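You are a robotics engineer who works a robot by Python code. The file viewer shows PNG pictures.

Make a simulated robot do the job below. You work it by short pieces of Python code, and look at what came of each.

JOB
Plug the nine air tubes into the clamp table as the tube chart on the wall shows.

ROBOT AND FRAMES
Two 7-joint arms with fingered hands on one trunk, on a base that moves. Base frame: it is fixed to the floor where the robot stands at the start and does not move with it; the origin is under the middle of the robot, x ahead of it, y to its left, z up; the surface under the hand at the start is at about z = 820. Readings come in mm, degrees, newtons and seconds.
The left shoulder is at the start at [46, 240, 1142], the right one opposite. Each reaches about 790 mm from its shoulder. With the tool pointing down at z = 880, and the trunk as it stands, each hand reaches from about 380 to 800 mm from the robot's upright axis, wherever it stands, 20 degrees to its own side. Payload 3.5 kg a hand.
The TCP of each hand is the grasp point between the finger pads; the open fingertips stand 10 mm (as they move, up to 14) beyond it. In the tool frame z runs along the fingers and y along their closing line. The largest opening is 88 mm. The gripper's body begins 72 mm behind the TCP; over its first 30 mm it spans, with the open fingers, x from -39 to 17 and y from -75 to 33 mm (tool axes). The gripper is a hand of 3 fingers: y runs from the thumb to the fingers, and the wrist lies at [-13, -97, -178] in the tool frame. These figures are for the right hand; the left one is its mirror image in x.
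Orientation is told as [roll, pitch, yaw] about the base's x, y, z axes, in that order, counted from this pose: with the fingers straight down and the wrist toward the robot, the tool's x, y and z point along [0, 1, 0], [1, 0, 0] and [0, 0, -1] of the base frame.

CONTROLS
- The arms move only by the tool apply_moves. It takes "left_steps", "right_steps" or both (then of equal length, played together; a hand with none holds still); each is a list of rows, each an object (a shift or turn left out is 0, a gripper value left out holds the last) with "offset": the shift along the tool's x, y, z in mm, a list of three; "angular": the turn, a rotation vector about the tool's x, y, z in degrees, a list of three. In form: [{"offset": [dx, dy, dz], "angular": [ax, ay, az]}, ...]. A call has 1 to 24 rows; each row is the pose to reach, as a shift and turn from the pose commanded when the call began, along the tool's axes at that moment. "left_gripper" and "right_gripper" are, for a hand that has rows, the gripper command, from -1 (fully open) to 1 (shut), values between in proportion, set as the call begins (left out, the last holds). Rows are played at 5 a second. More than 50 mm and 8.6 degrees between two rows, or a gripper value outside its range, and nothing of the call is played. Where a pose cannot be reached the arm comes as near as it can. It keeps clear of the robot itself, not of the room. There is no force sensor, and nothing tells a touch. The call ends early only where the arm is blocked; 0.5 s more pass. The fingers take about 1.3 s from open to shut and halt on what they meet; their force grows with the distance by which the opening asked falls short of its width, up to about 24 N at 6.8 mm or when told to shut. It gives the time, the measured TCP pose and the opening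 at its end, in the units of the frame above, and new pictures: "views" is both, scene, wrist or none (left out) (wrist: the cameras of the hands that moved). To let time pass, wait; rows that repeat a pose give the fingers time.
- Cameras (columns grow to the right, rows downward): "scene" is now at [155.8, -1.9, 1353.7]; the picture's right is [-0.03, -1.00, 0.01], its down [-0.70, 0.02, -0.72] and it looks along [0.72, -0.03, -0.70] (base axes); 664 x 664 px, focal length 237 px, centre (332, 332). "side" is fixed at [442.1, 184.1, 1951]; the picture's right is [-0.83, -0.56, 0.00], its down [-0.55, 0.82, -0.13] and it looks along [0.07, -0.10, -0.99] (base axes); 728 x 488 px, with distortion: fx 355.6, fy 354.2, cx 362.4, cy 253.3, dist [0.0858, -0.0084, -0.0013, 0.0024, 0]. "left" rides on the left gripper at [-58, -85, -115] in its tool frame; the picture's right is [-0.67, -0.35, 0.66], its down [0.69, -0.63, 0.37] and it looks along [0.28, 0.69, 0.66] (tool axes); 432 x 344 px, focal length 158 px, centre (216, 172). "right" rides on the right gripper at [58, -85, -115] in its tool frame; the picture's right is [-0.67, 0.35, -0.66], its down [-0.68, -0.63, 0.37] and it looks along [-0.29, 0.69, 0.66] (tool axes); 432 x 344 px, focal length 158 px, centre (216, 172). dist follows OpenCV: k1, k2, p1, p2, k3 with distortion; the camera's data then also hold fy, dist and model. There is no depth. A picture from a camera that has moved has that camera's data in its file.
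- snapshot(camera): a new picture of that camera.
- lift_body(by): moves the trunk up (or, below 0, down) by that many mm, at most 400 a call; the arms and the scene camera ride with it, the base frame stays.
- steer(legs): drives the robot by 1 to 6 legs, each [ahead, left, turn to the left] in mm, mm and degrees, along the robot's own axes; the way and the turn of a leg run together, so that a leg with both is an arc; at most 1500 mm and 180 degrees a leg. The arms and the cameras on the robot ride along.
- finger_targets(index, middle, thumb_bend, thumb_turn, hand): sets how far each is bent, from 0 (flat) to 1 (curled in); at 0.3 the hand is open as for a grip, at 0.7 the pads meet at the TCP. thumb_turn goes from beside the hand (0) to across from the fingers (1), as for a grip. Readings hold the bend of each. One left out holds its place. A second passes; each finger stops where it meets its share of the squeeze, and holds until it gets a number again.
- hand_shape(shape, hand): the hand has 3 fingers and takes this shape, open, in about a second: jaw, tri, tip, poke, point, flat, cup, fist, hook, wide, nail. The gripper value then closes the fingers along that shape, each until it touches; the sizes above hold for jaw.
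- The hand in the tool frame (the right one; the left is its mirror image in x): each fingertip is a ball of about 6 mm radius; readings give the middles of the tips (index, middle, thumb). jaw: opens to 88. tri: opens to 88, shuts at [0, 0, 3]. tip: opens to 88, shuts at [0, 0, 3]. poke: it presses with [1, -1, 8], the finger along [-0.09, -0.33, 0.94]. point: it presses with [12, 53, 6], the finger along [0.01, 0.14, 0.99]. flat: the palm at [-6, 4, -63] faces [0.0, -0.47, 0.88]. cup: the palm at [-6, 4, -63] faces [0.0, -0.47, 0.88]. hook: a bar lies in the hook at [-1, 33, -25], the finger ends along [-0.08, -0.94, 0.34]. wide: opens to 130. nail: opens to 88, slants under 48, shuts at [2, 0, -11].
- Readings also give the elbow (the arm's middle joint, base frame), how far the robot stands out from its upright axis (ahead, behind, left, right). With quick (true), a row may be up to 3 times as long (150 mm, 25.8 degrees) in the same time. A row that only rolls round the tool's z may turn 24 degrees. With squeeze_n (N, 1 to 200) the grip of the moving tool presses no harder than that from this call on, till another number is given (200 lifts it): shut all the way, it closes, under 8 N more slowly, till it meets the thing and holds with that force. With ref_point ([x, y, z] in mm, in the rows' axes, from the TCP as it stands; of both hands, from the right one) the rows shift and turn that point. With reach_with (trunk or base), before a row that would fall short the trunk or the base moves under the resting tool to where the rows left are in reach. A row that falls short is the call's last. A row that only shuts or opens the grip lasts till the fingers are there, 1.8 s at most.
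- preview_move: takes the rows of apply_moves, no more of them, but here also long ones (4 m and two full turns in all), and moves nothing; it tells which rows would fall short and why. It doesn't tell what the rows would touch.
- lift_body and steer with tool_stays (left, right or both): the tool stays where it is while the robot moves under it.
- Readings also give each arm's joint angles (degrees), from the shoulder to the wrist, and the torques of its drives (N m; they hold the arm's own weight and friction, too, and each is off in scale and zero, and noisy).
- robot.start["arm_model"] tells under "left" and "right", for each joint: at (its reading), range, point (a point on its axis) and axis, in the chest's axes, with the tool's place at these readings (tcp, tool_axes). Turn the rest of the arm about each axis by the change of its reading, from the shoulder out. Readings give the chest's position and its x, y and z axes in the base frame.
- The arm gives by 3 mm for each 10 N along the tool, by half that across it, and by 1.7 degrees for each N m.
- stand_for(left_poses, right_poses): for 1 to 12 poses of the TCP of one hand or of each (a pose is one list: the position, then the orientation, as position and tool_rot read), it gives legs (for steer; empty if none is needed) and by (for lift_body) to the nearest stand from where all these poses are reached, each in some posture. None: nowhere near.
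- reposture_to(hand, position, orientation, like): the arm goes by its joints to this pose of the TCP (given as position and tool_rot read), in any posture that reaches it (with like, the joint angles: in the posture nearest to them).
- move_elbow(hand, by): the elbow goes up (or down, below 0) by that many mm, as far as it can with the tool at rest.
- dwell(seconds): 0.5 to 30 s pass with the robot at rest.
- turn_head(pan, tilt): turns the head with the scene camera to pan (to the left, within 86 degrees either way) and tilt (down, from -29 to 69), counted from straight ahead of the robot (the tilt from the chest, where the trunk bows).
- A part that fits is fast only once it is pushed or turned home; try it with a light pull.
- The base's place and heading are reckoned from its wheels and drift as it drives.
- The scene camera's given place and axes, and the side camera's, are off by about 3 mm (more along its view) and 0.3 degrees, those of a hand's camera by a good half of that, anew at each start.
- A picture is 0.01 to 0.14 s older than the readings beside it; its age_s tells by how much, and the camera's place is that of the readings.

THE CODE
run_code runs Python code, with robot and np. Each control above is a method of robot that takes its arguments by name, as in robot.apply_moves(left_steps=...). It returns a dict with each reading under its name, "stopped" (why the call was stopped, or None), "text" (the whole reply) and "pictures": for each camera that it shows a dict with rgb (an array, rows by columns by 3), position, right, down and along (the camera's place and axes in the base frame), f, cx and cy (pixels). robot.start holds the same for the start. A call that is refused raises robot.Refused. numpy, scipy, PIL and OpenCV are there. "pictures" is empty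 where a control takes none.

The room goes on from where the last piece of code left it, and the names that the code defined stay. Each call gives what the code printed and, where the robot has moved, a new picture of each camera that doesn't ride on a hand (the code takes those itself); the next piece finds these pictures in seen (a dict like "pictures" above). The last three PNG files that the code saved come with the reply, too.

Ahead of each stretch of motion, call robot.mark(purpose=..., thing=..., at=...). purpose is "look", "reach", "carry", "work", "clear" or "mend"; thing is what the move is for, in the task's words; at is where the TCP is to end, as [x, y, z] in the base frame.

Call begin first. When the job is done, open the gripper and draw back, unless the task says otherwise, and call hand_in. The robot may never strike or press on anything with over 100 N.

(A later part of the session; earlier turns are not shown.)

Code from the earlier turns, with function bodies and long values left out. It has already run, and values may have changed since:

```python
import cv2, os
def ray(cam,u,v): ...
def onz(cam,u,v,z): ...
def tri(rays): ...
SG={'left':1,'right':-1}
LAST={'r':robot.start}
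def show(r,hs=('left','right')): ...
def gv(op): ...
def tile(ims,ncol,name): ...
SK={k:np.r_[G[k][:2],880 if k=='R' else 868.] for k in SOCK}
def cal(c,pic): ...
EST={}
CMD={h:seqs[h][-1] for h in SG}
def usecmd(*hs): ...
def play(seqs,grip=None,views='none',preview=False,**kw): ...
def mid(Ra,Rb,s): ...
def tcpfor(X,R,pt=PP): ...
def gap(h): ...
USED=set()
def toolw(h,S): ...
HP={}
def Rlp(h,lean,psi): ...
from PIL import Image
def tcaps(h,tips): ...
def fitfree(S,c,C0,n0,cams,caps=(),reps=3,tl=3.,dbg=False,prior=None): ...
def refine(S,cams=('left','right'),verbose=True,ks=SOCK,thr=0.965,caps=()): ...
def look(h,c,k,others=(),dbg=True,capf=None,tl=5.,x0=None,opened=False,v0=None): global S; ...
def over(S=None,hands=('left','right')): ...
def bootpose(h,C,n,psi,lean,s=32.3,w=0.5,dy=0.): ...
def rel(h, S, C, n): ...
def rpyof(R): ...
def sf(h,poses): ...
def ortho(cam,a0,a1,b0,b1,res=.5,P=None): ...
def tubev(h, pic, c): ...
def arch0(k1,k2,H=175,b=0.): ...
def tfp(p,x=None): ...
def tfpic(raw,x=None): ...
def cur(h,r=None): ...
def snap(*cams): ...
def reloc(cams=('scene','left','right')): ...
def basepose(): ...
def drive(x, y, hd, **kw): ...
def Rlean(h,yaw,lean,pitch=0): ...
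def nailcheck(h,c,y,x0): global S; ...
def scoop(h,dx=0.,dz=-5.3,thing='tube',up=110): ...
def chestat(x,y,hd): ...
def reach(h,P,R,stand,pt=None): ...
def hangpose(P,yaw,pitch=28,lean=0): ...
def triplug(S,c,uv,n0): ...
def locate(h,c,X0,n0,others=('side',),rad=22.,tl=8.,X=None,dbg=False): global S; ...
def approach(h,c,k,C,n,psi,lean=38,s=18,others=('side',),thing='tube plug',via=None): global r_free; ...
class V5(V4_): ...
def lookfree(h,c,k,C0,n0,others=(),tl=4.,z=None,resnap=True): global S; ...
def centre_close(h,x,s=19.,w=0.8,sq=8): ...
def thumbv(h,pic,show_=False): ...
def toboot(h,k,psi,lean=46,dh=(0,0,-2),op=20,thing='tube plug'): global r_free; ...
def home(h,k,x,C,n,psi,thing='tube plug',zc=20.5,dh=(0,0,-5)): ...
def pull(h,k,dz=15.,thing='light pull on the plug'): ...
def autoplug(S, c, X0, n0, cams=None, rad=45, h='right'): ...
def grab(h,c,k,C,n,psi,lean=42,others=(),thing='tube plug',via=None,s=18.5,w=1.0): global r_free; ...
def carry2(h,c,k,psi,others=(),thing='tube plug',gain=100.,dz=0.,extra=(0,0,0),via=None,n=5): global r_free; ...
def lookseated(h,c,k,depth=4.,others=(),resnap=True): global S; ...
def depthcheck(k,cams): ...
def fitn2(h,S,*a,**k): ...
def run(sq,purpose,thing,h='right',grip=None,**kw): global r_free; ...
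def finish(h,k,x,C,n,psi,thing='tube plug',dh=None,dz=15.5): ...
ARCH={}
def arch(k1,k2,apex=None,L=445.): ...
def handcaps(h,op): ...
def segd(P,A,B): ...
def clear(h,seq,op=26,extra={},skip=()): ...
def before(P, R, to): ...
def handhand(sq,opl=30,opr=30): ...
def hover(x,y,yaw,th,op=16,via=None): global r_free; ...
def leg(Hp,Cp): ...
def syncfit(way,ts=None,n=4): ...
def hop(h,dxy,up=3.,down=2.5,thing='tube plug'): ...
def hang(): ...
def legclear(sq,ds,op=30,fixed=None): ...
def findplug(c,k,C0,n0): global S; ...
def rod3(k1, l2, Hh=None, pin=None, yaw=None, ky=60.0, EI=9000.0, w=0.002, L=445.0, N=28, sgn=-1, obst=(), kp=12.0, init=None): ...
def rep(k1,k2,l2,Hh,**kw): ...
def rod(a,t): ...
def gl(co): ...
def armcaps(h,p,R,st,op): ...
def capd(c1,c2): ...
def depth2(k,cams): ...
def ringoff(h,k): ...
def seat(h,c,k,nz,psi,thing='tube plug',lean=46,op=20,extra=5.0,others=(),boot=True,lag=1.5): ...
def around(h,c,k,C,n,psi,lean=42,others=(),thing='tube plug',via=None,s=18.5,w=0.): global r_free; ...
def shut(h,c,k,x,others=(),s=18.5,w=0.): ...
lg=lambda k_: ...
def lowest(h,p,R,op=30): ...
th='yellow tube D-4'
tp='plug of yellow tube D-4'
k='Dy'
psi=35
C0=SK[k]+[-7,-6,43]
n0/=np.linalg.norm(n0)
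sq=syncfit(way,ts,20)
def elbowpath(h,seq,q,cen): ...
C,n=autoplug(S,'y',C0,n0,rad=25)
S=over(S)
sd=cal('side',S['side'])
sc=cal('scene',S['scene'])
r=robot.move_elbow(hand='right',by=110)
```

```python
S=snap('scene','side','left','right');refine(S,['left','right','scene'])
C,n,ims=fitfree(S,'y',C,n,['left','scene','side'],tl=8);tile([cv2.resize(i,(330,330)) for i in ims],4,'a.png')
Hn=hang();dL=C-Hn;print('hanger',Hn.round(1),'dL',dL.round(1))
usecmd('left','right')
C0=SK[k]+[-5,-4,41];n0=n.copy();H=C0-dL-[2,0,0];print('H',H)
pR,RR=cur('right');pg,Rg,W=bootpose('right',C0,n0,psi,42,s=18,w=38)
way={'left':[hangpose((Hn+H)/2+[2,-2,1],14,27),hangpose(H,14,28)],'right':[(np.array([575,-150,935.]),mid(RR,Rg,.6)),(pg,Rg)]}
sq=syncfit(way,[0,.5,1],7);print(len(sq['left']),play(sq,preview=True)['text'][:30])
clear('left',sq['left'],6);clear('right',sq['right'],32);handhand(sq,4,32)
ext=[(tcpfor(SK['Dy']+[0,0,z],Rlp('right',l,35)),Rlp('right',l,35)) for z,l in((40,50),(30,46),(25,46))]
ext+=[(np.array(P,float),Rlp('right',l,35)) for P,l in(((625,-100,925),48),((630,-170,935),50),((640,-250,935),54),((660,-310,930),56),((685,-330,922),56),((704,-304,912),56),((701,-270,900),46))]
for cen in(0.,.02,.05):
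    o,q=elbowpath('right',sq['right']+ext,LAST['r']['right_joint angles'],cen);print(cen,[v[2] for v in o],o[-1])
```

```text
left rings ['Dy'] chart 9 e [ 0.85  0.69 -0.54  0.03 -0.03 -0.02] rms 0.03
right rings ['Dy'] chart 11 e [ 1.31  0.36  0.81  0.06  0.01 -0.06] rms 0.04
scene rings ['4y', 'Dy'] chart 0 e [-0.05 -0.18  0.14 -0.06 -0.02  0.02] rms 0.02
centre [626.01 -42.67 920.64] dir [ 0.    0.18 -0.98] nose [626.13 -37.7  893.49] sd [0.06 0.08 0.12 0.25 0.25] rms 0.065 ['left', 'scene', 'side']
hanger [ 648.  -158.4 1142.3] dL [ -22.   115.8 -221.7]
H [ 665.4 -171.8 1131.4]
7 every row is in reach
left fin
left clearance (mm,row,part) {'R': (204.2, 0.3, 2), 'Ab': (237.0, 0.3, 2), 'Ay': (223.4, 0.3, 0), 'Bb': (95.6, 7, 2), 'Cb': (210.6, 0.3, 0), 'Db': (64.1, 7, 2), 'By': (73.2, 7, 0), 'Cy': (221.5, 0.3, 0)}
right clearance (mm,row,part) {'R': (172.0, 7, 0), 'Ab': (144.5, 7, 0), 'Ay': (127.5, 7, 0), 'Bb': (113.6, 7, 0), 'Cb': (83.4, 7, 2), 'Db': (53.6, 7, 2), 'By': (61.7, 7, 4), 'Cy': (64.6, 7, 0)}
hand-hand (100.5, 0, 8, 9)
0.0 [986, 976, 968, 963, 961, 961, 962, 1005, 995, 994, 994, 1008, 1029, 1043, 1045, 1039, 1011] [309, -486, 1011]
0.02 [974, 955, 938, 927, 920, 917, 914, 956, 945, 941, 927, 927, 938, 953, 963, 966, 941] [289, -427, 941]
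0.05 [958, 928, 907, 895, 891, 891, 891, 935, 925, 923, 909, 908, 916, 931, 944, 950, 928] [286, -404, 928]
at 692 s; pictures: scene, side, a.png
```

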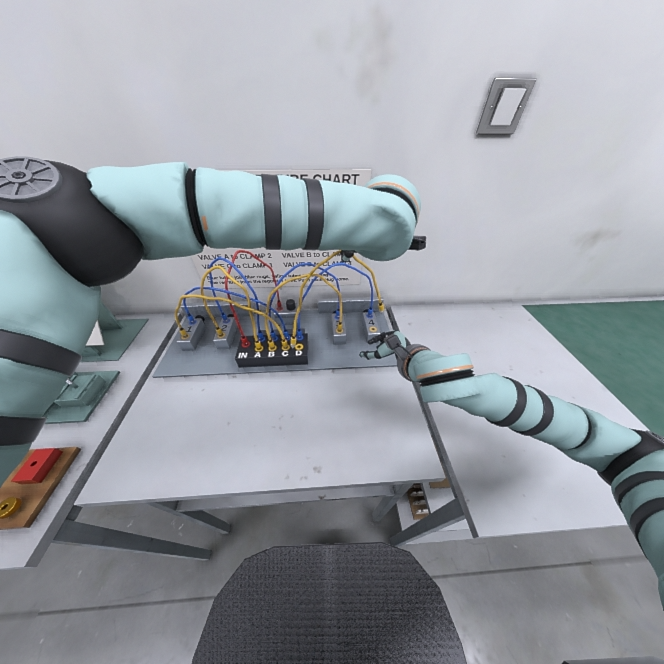

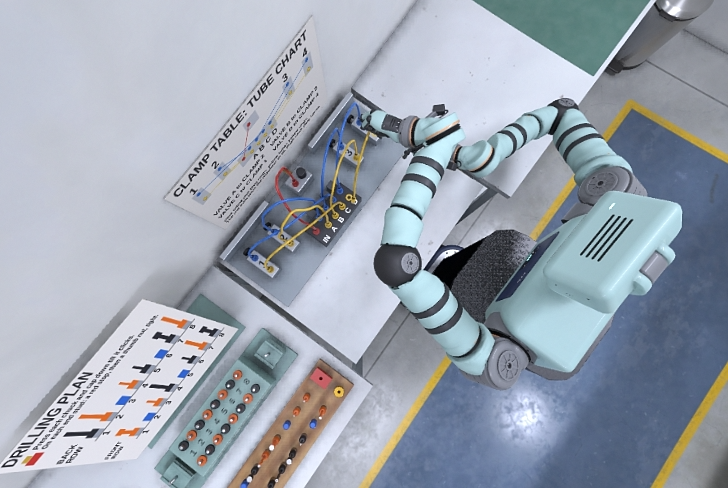

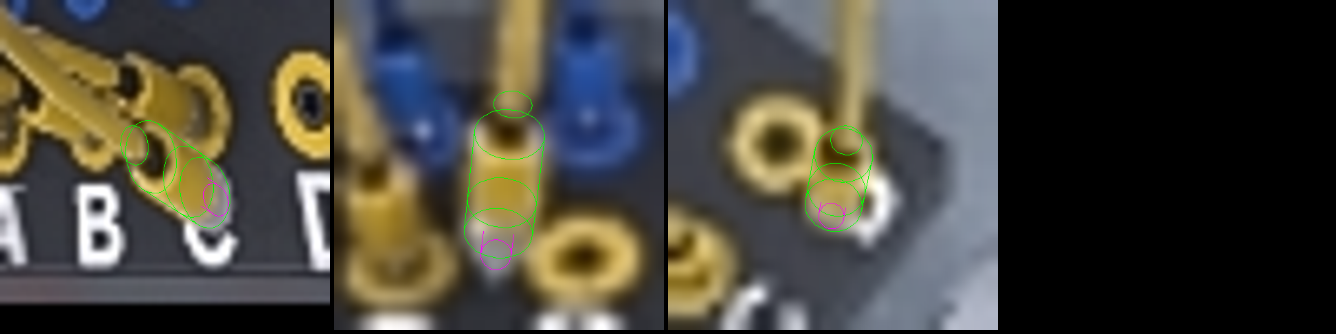

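```python
usecmd('left','right')
H=H+[0,0,1.5];way['left'][1]=hangpose(H,14,28);sq=syncfit(way,[0,.5,1],7)
r=run(sq,'reach',tp,h='right')
S=snap('scene','side','left','right');refine(S,['left','right','scene'],verbose=False)
C,n=autoplug(S,'y',C0,n0,rad=22)
if C is not None: print('plug - socket',(C-SK[k]).round(1),'from hanger',(C-hang()).round(1));rel('right',S,C,n)
```

```text
t 694.3 stopped None chest [65.7, -83.8, 1142.2]
left [669.1, -169.8, 1124.4] [-0.4, -28.0, 13.8] open 0.0 tips [[-4.2, 5.3, -9.7], [7.6, -1.3, -47.7], [-1.9, -8.6, -11.4]] elb [416.1, 78.6, 1266.7] q [119.5, 22.2, -88.2, 75.5, 83.8, -107.9, 133.0]
right [619.6, -91.1, 907.5] [56.6, 5.9, -34.8] open 30.8 tips [[-0.3, 21.0, 3.1], [-8.7, -3.0, -38.8], [-0.2, -23.3, 3.5]] elb [317.6, -415.3, 949.6] q [51.5, 25.7, -49.9, 103.2, 26.1, -77.8, 149.2]
left gap 14.2
tri [637.6 -51.8 912.9] [1.6 2.7 3.3 3.5] ['scene', 'side', 'left', 'right']
centre [640.94 -54.72 912.8 ] dir [-0.01  0.19 -0.98] nose [640.59 -49.47 885.7 ] sd [0.05 0.03 0.06 0.09 0.13] rms 0.059 ['scene', 'side', 'left', 'right']
plug - socket [-9.5 -2.7 44. ] from hanger [ -24.1  116.8 -221. ]
w,y,s,lean,yaw [37.1 -4.7 16.8 42.  -1.2]
at 695 s; pictures: scene, side, a.png
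```

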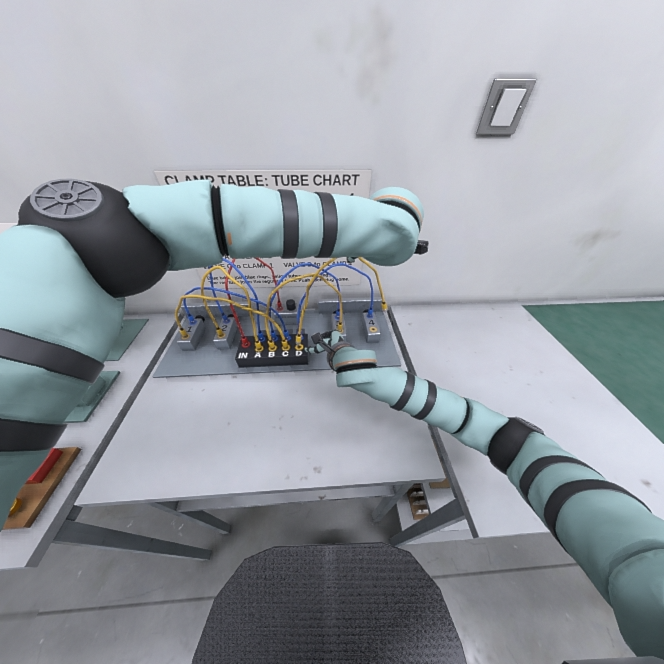

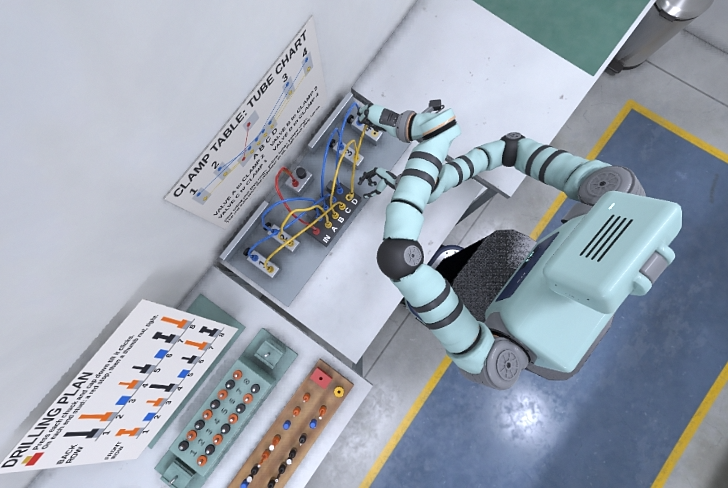

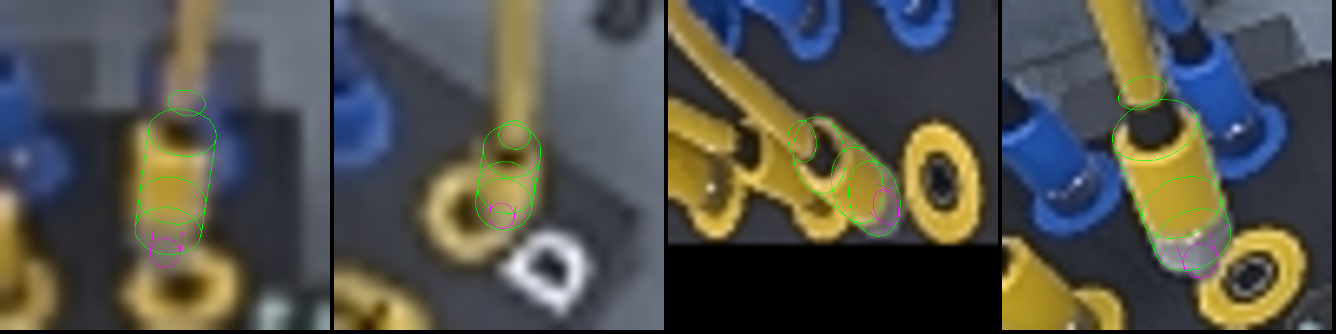

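```python
S=snap('scene','side','left','right');refine(S,['left','right','scene'],verbose=False)
p_,R_=toolw('right',S);caps=[(p_+R_@A,p_+R_@B,rr) for A,B,rr in tcaps('right',LAST['r']['right_fingertips'])]
C,n,ims=fitfree(S,'y',C,n,['left','right'],caps,tl=8)
C2,n2,x=around('right','y',k,C,n,psi,others=('left',),thing=tp,w=0.)
```

```text
centre [640.88 -54.85 912.93] dir [-0.01  0.19 -0.98] nose [640.61 -49.67 885.82] sd [0.05 0.03 0.07 0.08 0.12] rms 0.054 ['left', 'right']
elbow [337.6, -380.9, 959.5]
centre [642.65 -56.18 912.85] dir [ 0.    0.18 -0.98] nose [642.67 -51.1  885.72] sd [0.07 0.03 0.05 0.1  0.21] rms 0.07 ['right', 'left']
nose-socket [-7.8   0.89 16.97] top [-7.84 -5.85 52.95] pinch [-8.73 -2.25 44.92] track [ 0.83  0.85 -0.44]
w,y,s,lean,yaw [-1.1  1.9 17.8 42.3  0.1]
at 696 s; pictures: scene, side, a.png
```

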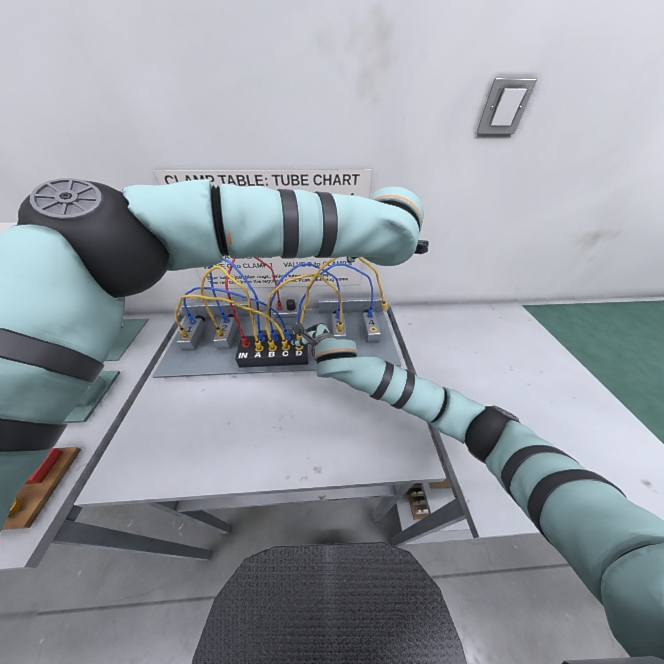

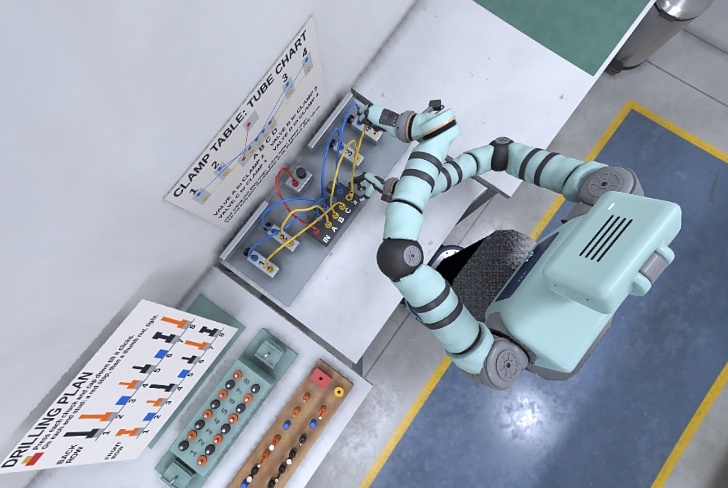

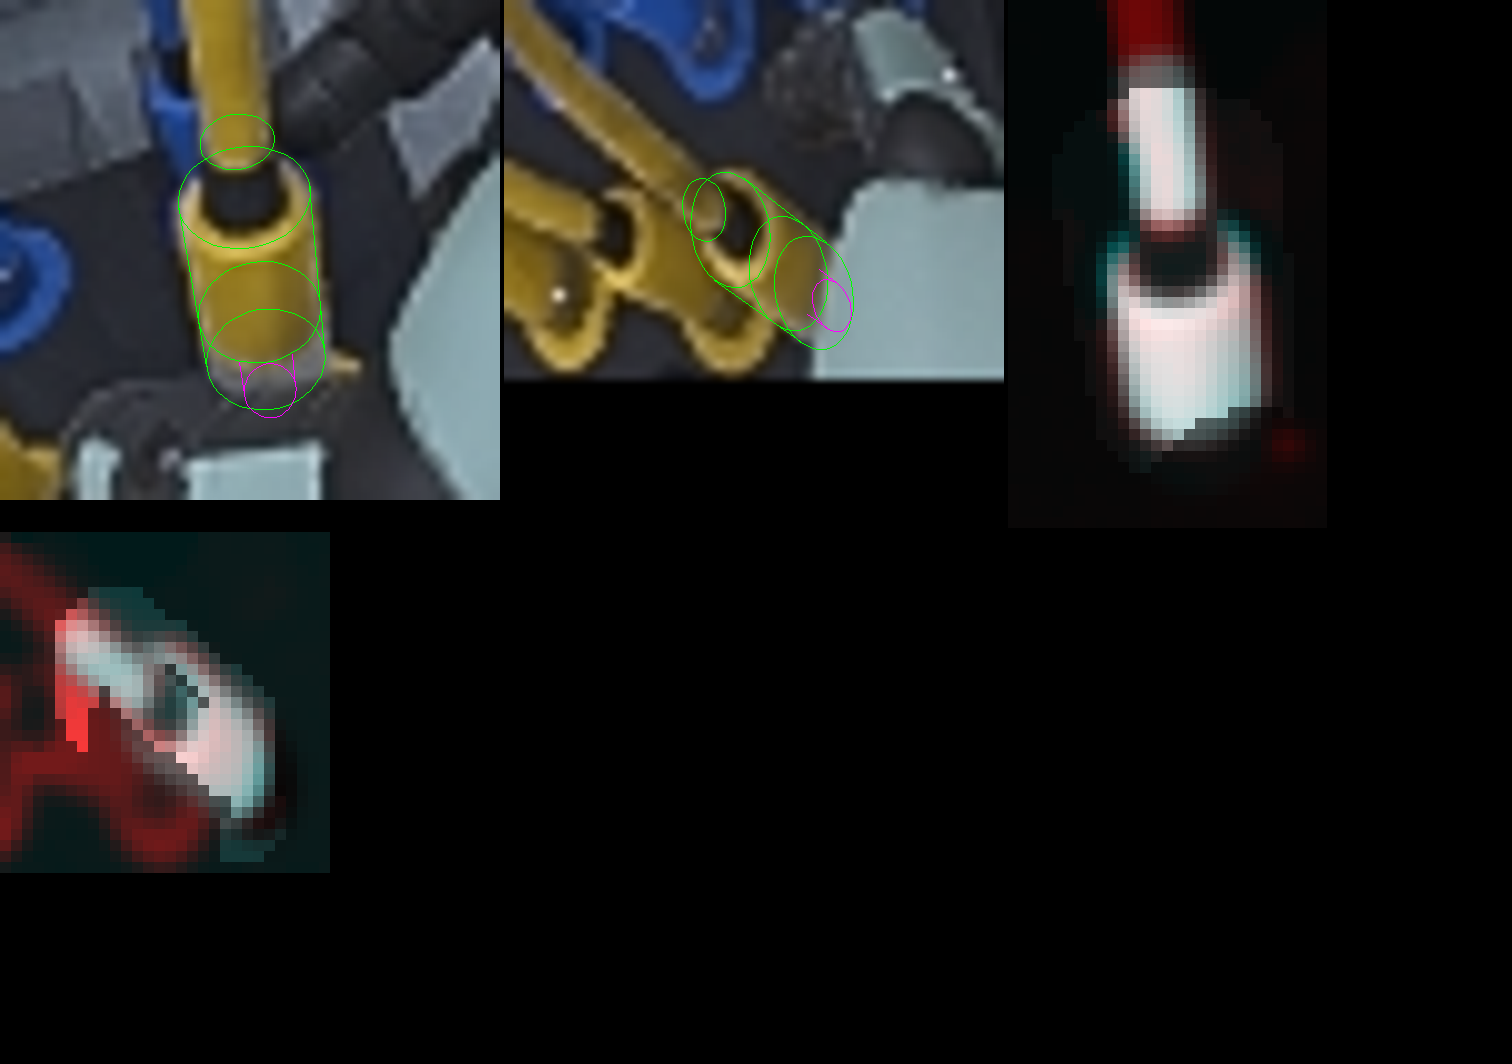

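```python
nz=shut('right','y',k,x,others=('left',),w=.3)
```

```text
closed 697.5 9.2 20.8 [[0.6, 10.1, 3.0], [-8.5, -3.1, -39.0], [-0.3, -10.6, 1.8]]
right rings ['4y'] chart 12 e [ 0.69  0.35  0.89 -0.   -0.05 -0.1 ] rms 0.04
left rings [] chart 6 e [ 0.3   0.37 -1.1   0.03  0.02 -0.03] rms 0.02
track [ 0.96  0.74 -0.24] rot err [-0.39 -0.22 -0.29] thumb v 211.03
right w,y,s,lean,yaw [-0.28 -0.48 18.65 41.7  -0.45] sd [0.05 0.05 0.08 0.18 0.19] rms 0.073 ['left'] | nose [641.65 -51.45 885.7 ] tilt [-0.82 10.38]
nose - socket [-8.83  0.54 16.96] top [-8.3  -6.1  52.95]
at 697 s; pictures: scene, side, a.png
```

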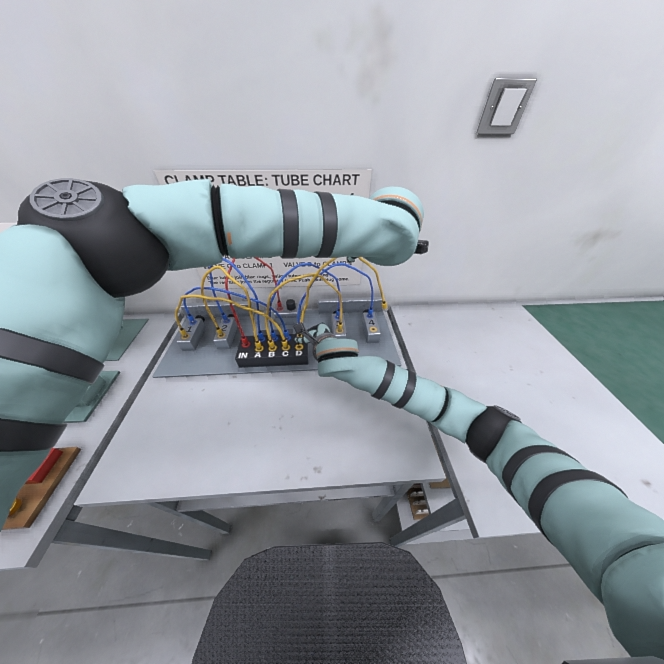

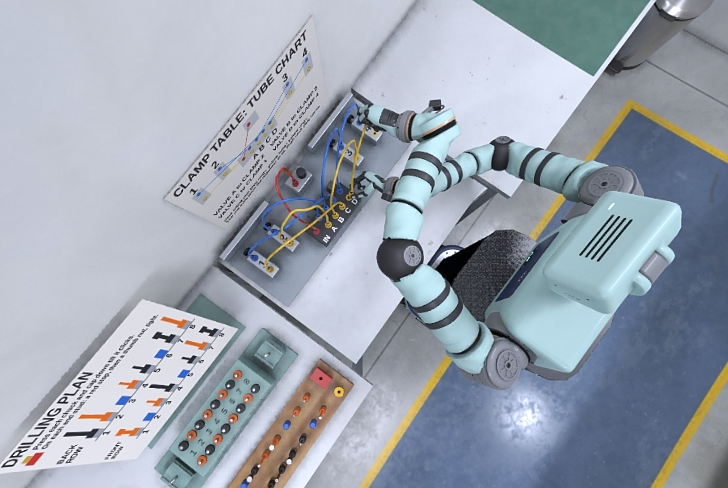

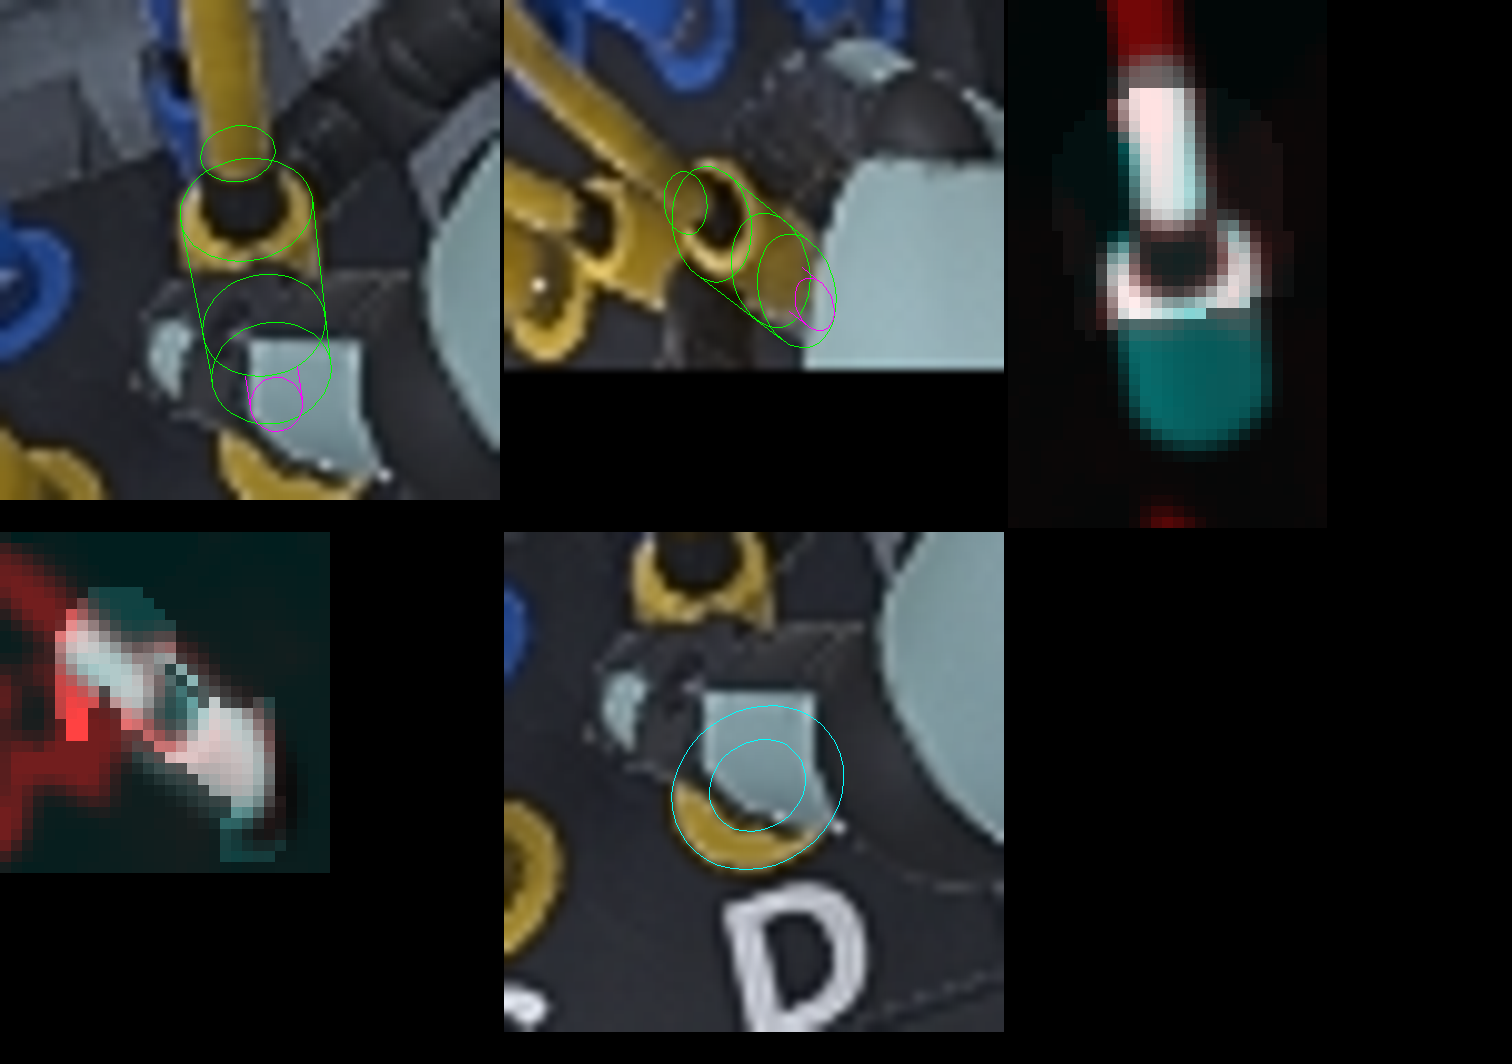

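```python
nz=carry2('right','y',k,psi,others=('left',),thing=tp,gain=100,dz=3)
ro=ringoff('right',k)
i1=np.array(Image.open('a.png'));xk=HP['right']['x'].copy()
nzr=look('right','y',k,x0=xk,tl=8.)
```

```text
plug shift [  8.4   4.5 -13.5] hanger [  7.   22.6 -10.5]
t 699.0 stopped None chest [67.5, -84.2, 1141.6]
left [676.2, -146.9, 1112.9] [-0.4, -28.0, 13.9] open 0.0 tips [[-4.2, 5.3, -9.7], [7.6, -1.3, -47.7], [-1.9, -8.6, -11.4]] elb [420.3, 99.9, 1260.3] q [117.7, 25.9, -88.9, 79.4, 81.6, -106.7, 133.4]
right [647.9, -55.9, 900.4] [48.1, -0.7, -34.9] open 8.2 tips [[0.6, 10.1, 2.7], [-6.8, -1.2, -49.3], [-0.1, -10.1, 2.2]] elb [347.0, -364.5, 969.2] q [59.4, 18.0, -53.1, 91.1, 26.7, -82.7, 145.1]
gap 20.2
right rings ['4y'] chart 9 e [ 0.84 -0.77  0.5   0.02 -0.03 -0.03] rms 0.03
left rings [] chart 7 e [ 0.3  -0.09  0.19 -0.01 -0.02 -0.01] rms 0.01
track [ 0.22  0.13 -0.99] rot err [-0.25 -0.07 -0.15] thumb v 210.98
right w,y,s,lean,yaw [-0.35 -0.42 19.11 41.4  -1.8 ] sd [0.06 0.05 0.07 0.22 0.17] rms 0.073 ['left'] | nose [649.61 -52.18 870.41] tilt [-1.21  0.28]
nose - socket [-0.86 -0.19  1.66] top [-0.09 -0.37 38.26]
ring Dy [None, None, None]
right rings ['4y'] chart 9 e [ 0.85 -0.8   0.5   0.03 -0.03 -0.03] rms 0.03
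track [ 0.19  0.16 -1.03] rot err [-0.22 -0.05 -0.16] thumb v 210.97
right w,y,s,lean,yaw [-0.35 -0.45 18.98 42.34 -0.54] sd [0.06 0.05 0.12 0.26 0.32] rms 0.067 [] | nose [650.35 -52.1  870.5 ] tilt [0.34 0.36]
nose - socket [-0.12 -0.11  1.75] top [-0.34 -0.34 38.35]
at 700 s; pictures: scene, side, a.png
```

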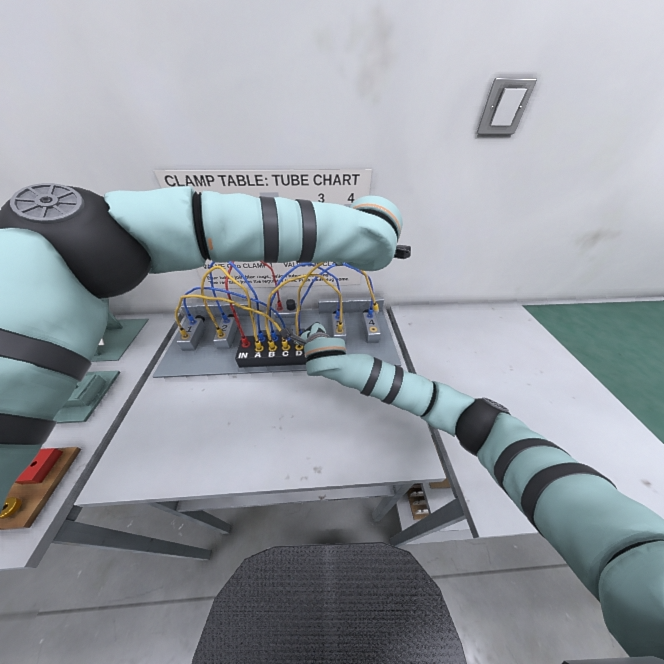

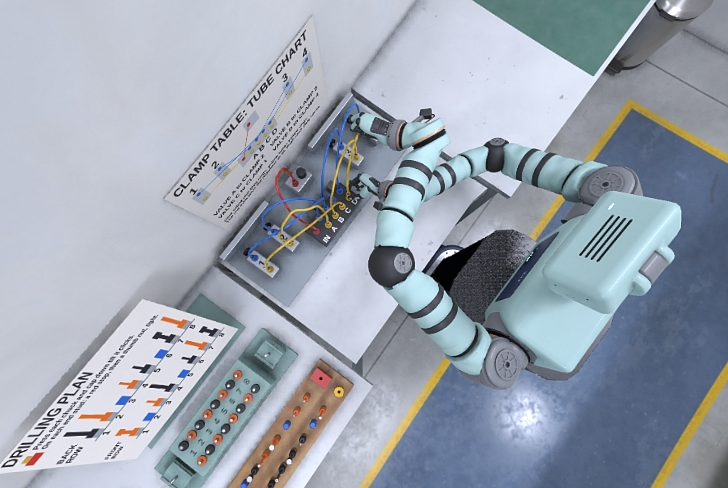

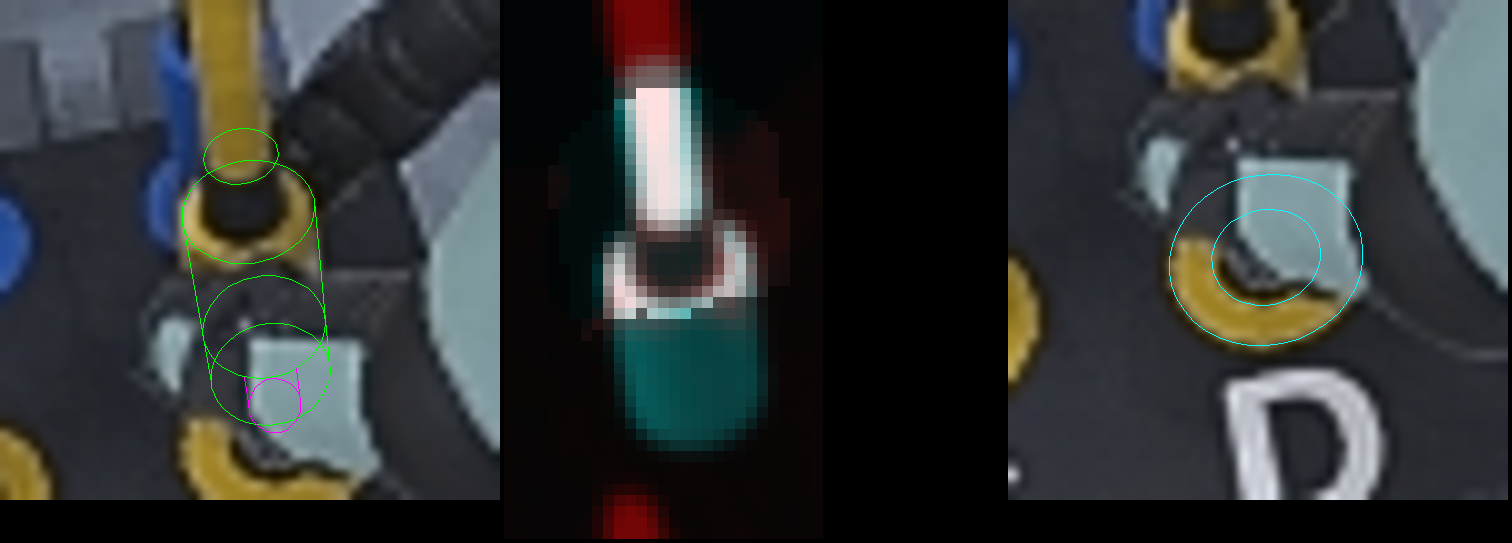

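```python
ok=seat('right','y',k,np.array([-.1,0.,1.9]),psi,thing=tp)
if ok: C,n,x=lookseated('right','y',k)
```

```text
t 700.9 F [-2.1 -1.   4.8] gap 20.6
right rings ['4y'] chart 10 e [ 1.23 -0.52  0.49  0.05 -0.06 -0.08] rms 0.03
track [-0.14  0.48  1.12] rot err [-0.19 -0.09 -0.17] thumb v 210.3
right w,y,s,lean,yaw [ 0.16  0.23 18.61 38.11 -2.73] sd [0.06 0.05 0.12 0.31 0.38] rms 0.065 [] | nose [648.86 -52.85 866.2 ] tilt [-3.83 -1.83]
nose - socket [-1.61 -0.86 -2.55] top [ 0.83  0.31 33.95]
start tilt 0.5
centre [652.03 -51.84 892.01] dir [-0.06 -0.   -1.  ] nose [650.45 -51.89 864.46] sd [0.09 0.04 0.16 0.1  0.21] rms 0.064 ['right']
nose-socket [-0.   0.1 -4.3] boot [ 2.4  0.2 38.2] pinch [-0.   0.4 38.5] track [ 0.3  0.9 -0.5]
w,y,s,lean,yaw [ 1.3  2.1 32.4 44.1 -2.8]
at 702 s; pictures: scene, side, a.png
```

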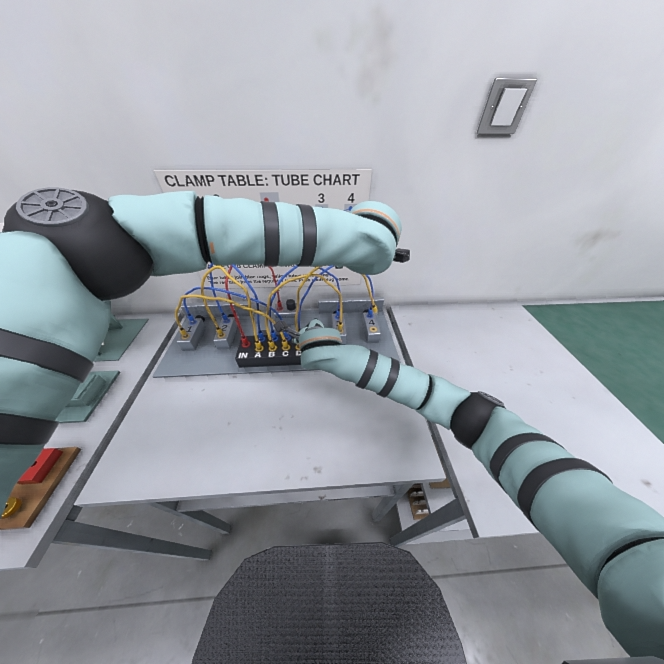

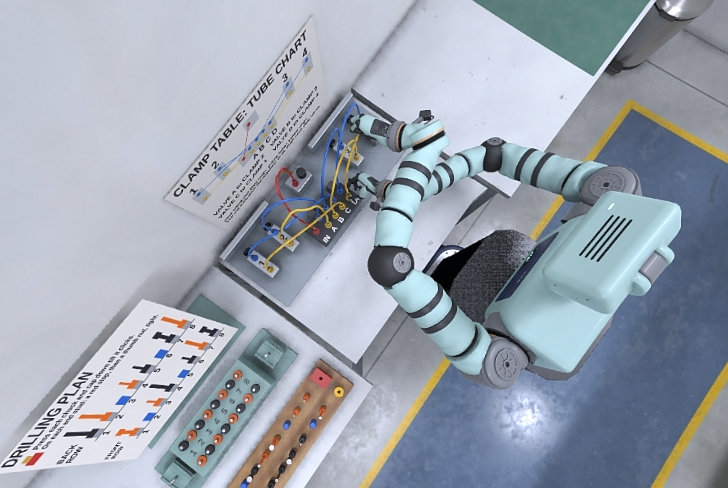

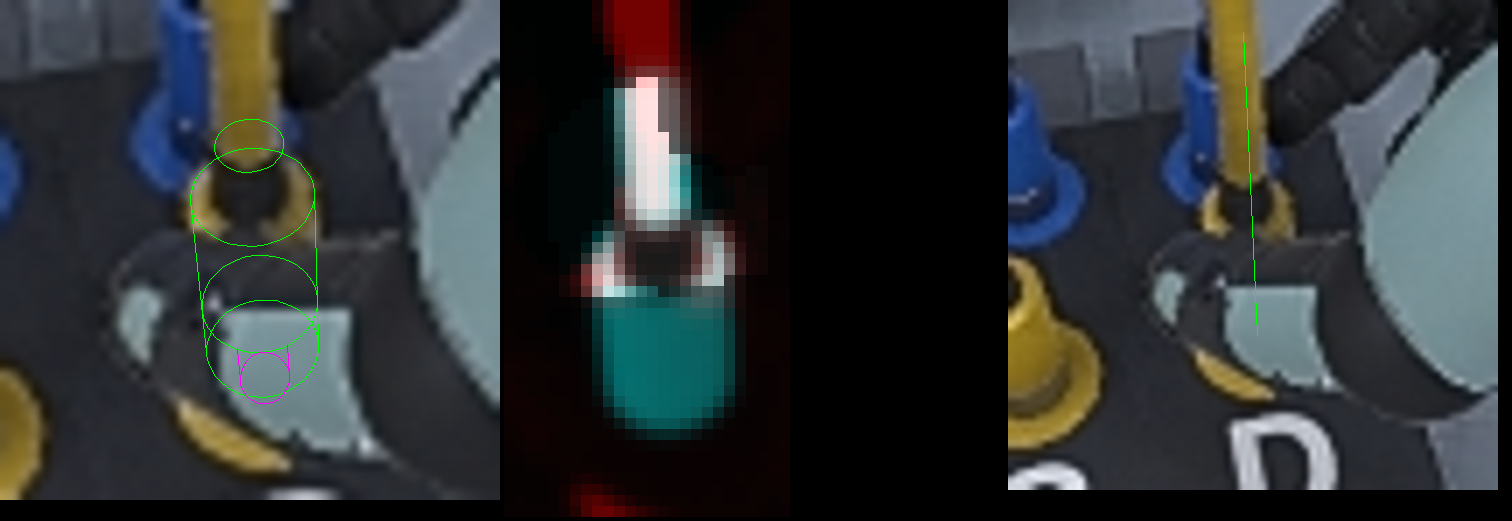

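```python
xa,Ca,na=x,C,n
C,n,x=lookseated('right','y',k,others=('left',))
```

```text
start tilt 0.5
centre [651.98 -51.86 892.23] dir [-0.06 -0.   -1.  ] nose [650.44 -51.89 864.67] sd [0.1  0.04 0.17 0.1  0.22] rms 0.065 ['right']
nose-socket [-0.   0.1 -4.1] boot [ 2.3  0.1 38.5] pinch [-0.   0.4 38.5] track [ 0.3  0.9 -0.5]
w,y,s,lean,yaw [ 1.2  2.1 32.2 44.2 -2.8]
at 702 s; pictures: a.png
```

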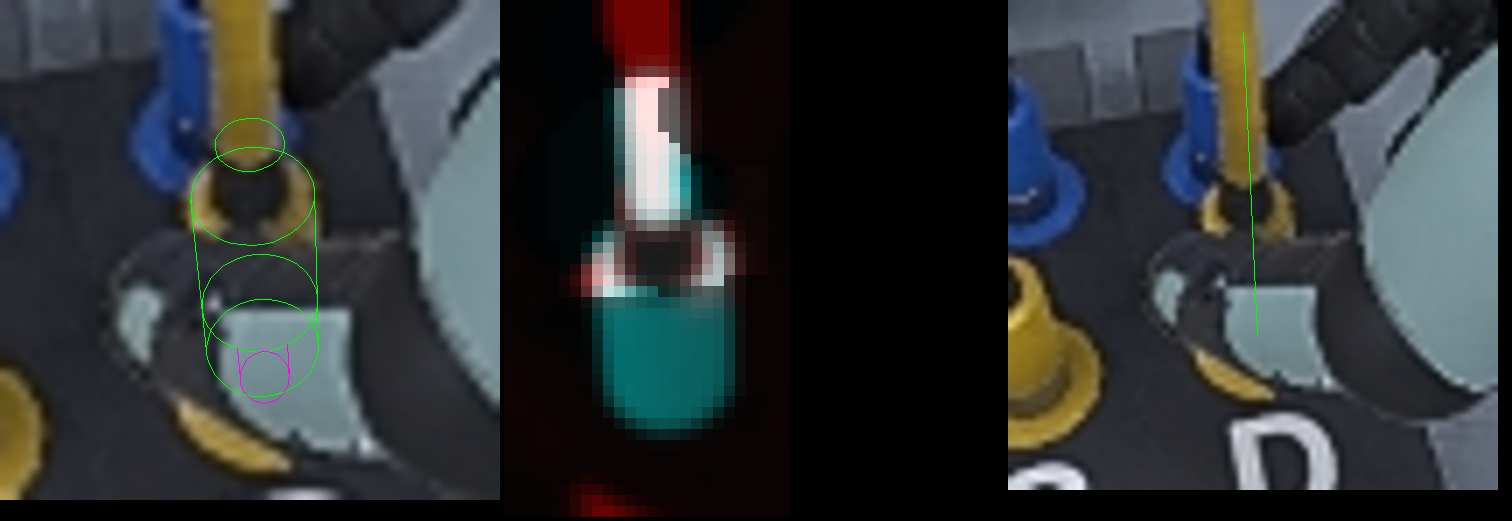

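```python
ok=finish('right',k,x,C,n,psi,thing=tp)
print(ok)
```

```text
closed 703.9 0.0 15.7 [[0.8, 5.7, 4.0], [-7.3, -3.6, -45.5], [0.3, -9.9, 2.5]]
t 706.1 None pos [644.9, -56.1, 898.9] cmd [648.8 -54.9 891.9] F [ 2.7  0.8 20. ] gap 14.1 [[0.8, 5.7, 4.0], [-7.0, -2.7, -49.8], [0.9, -8.4, 3.1]]
pinch [-1.3 -1.8 29.9] thumb v 207.1 F [ 1.8  0.2 19.8] gap 14.1
t 707.3 None pos [646.8, -55.1, 904.2] cmd [648.6 -55.1 907.4] F [-0.4 -0.6 -7.9] gap 12.9 [[0.8, 5.7, 4.0], [-7.0, -2.7, -49.8], [1.0, -7.1, 2.4]]
pinch [ 0.3 -0.6 33.9] thumb v 207.2 F [-0.1 -0.4 -7.8] gap 12.9
True
at 707 s; pictures: scene, side, a.png
```

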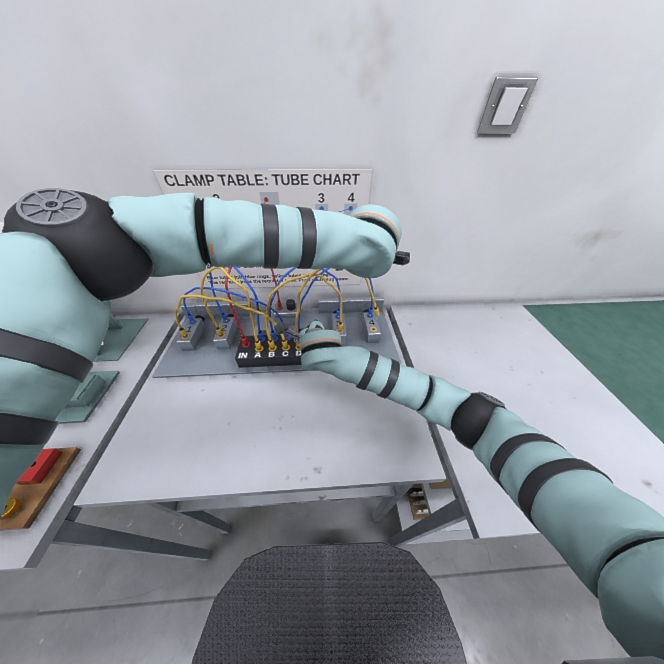

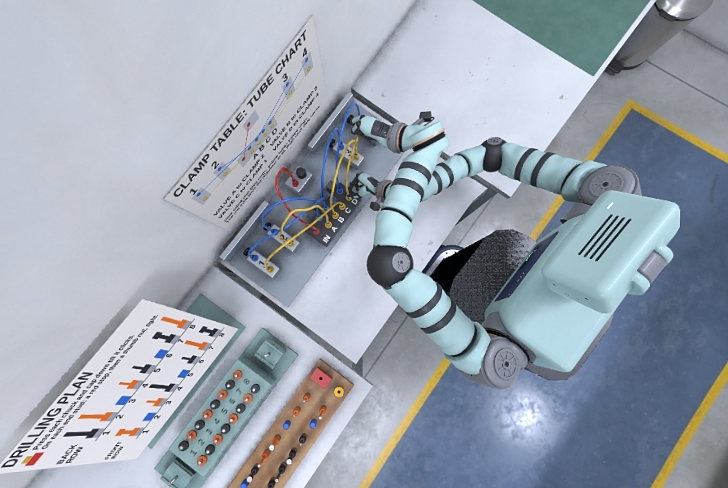

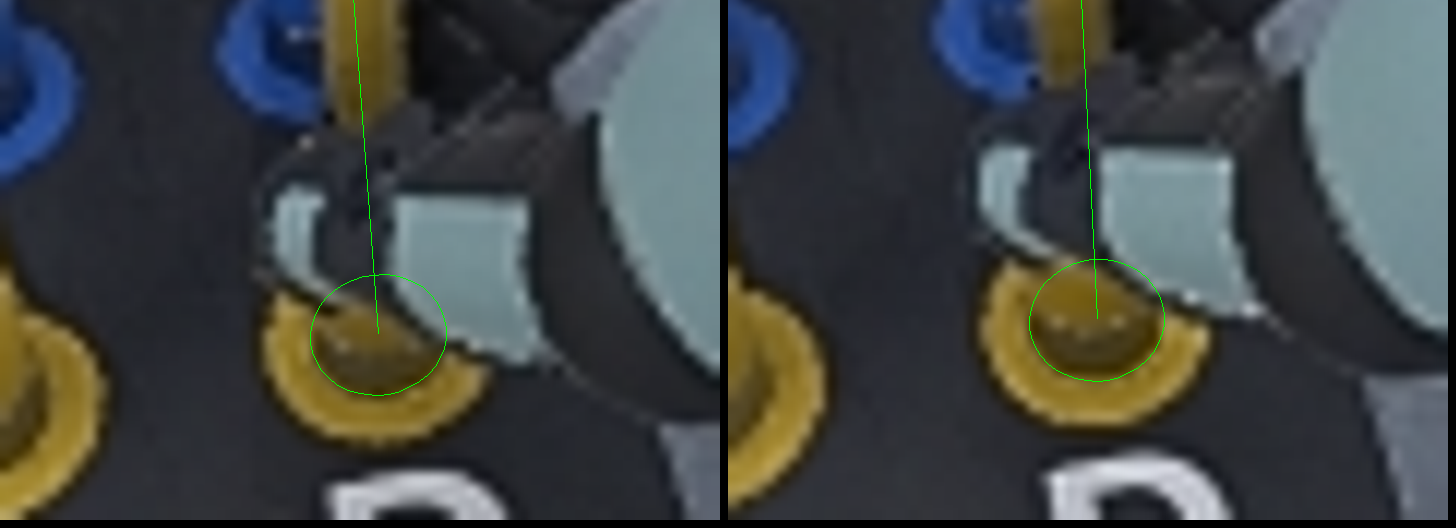

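```python
USED.add('Dy')
S=snap('scene','side','left','right');refine(S,['left','right','scene'],verbose=False)
Hn=hang();print('hanger',Hn.round(1))
Cf,nf=autoplug(S,'y',Hn+[33,-116,-157],[0.1,-.33,-.94],rad=35)
if Cf is not None: print('free plug from hanger',(Cf-Hn).round(1),'from 4y',(Cf-SK['4y']).round(1))
for l2 in (188,192,196):
    a=rod3('Dy',l2,Hn,yaw=14,kp=3000,ky=3000);print(l2,(a['C']-Hn).round(1),a['n'].round(2))
for Hh in ([674,-186,1066],[674,-190,1064],[674,-194,1061],[672,-196,1060]):
    a,b=rep('Dy','4y',192,Hh,yaw=14,kp=3000,ky=3000)
print(b['P'][::2].round(0).tolist())
print({k_:round(float(np.linalg.norm(b['P'][:,None]-P[None],axis=2).min())) for k_,P in ARCH.items()})
```

```text
hanger [ 670.8 -150.  1112.4]
tri [ 690.  -266.1  946.2] [0.3 0.3] ['scene', 'right']
centre [ 690.25 -265.86  947.94] dir [ 0.08 -0.33 -0.94] nose [ 692.45 -275.1   922.02] sd [0.04 0.07 0.04 0.16 0.12] rms 0.049 ['scene', 'right']
free plug from hanger [  19.4 -115.8 -164.5] from 4y [-10.7   4.   79.2]
188 [  29.  -116.1 -152.7] [ 0.1 -0.3 -0.9]
192 [  29.  -116.  -157.4] [ 0.1 -0.3 -0.9]
196 [  28.9 -115.8 -162.1] [ 0.1 -0.3 -1. ]
Dy > 4y l2 192 H [ 674. -186. 1066.] free: plug-socket [  2. -33.  42.] n [0.07, -0.3] | pinned tilt [ 3. -4.] Fp [ 0.   0.1 -0.8] FH [-0.3  1.2  1. ]
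Dy > 4y l2 192 H [ 674. -190. 1064.] free: plug-socket [  2. -37.  39.] n [0.07, -0.3] | pinned tilt [ 2. -0.] Fp [-0.   0.3 -0.2] FH [-0.2  1.   0.4]
Dy > 4y l2 192 H [ 674. -194. 1061.] free: plug-socket [  2. -41.  37.] n [0.07, -0.3] | pinned tilt [2. 4.] Fp [-0.1  0.4  0.4] FH [-0.2  0.8 -0.1]
Dy > 4y l2 192 H [ 672. -196. 1060.] free: plug-socket [  0. -43.  35.] n [0.07, -0.3] | pinned tilt [2. 5.] Fp [-0.1  0.5  0.6] FH [-0.1  0.8 -0.2]
[[650.0, -52.0, 905.0], [650.0, -52.0, 936.0], [649.0, -54.0, 968.0], [649.0, -64.0, 998.0], [650.0, -81.0, 1024.0], [654.0, -106.0, 1044.0], [659.0, -135.0, 1055.0], [665.0, -165.0, 1059.0], [672.0, -196.0, 1060.0], [680.0, -226.0, 1052.0], [687.0, -250.0, 1032.0], [692.0, -265.0, 1005.0], [696.0, -273.0, 974.0], [698.0, -276.0, 942.0], [699.0, -274.0, 911.0]]
{'R': 148, 'Ab': 114, 'Ay': 105, 'Bb': 76, 'Cb': 51, 'Db': 36, 'By': 39, 'Cy': 36}
at 707 s; pictures: a.png
```

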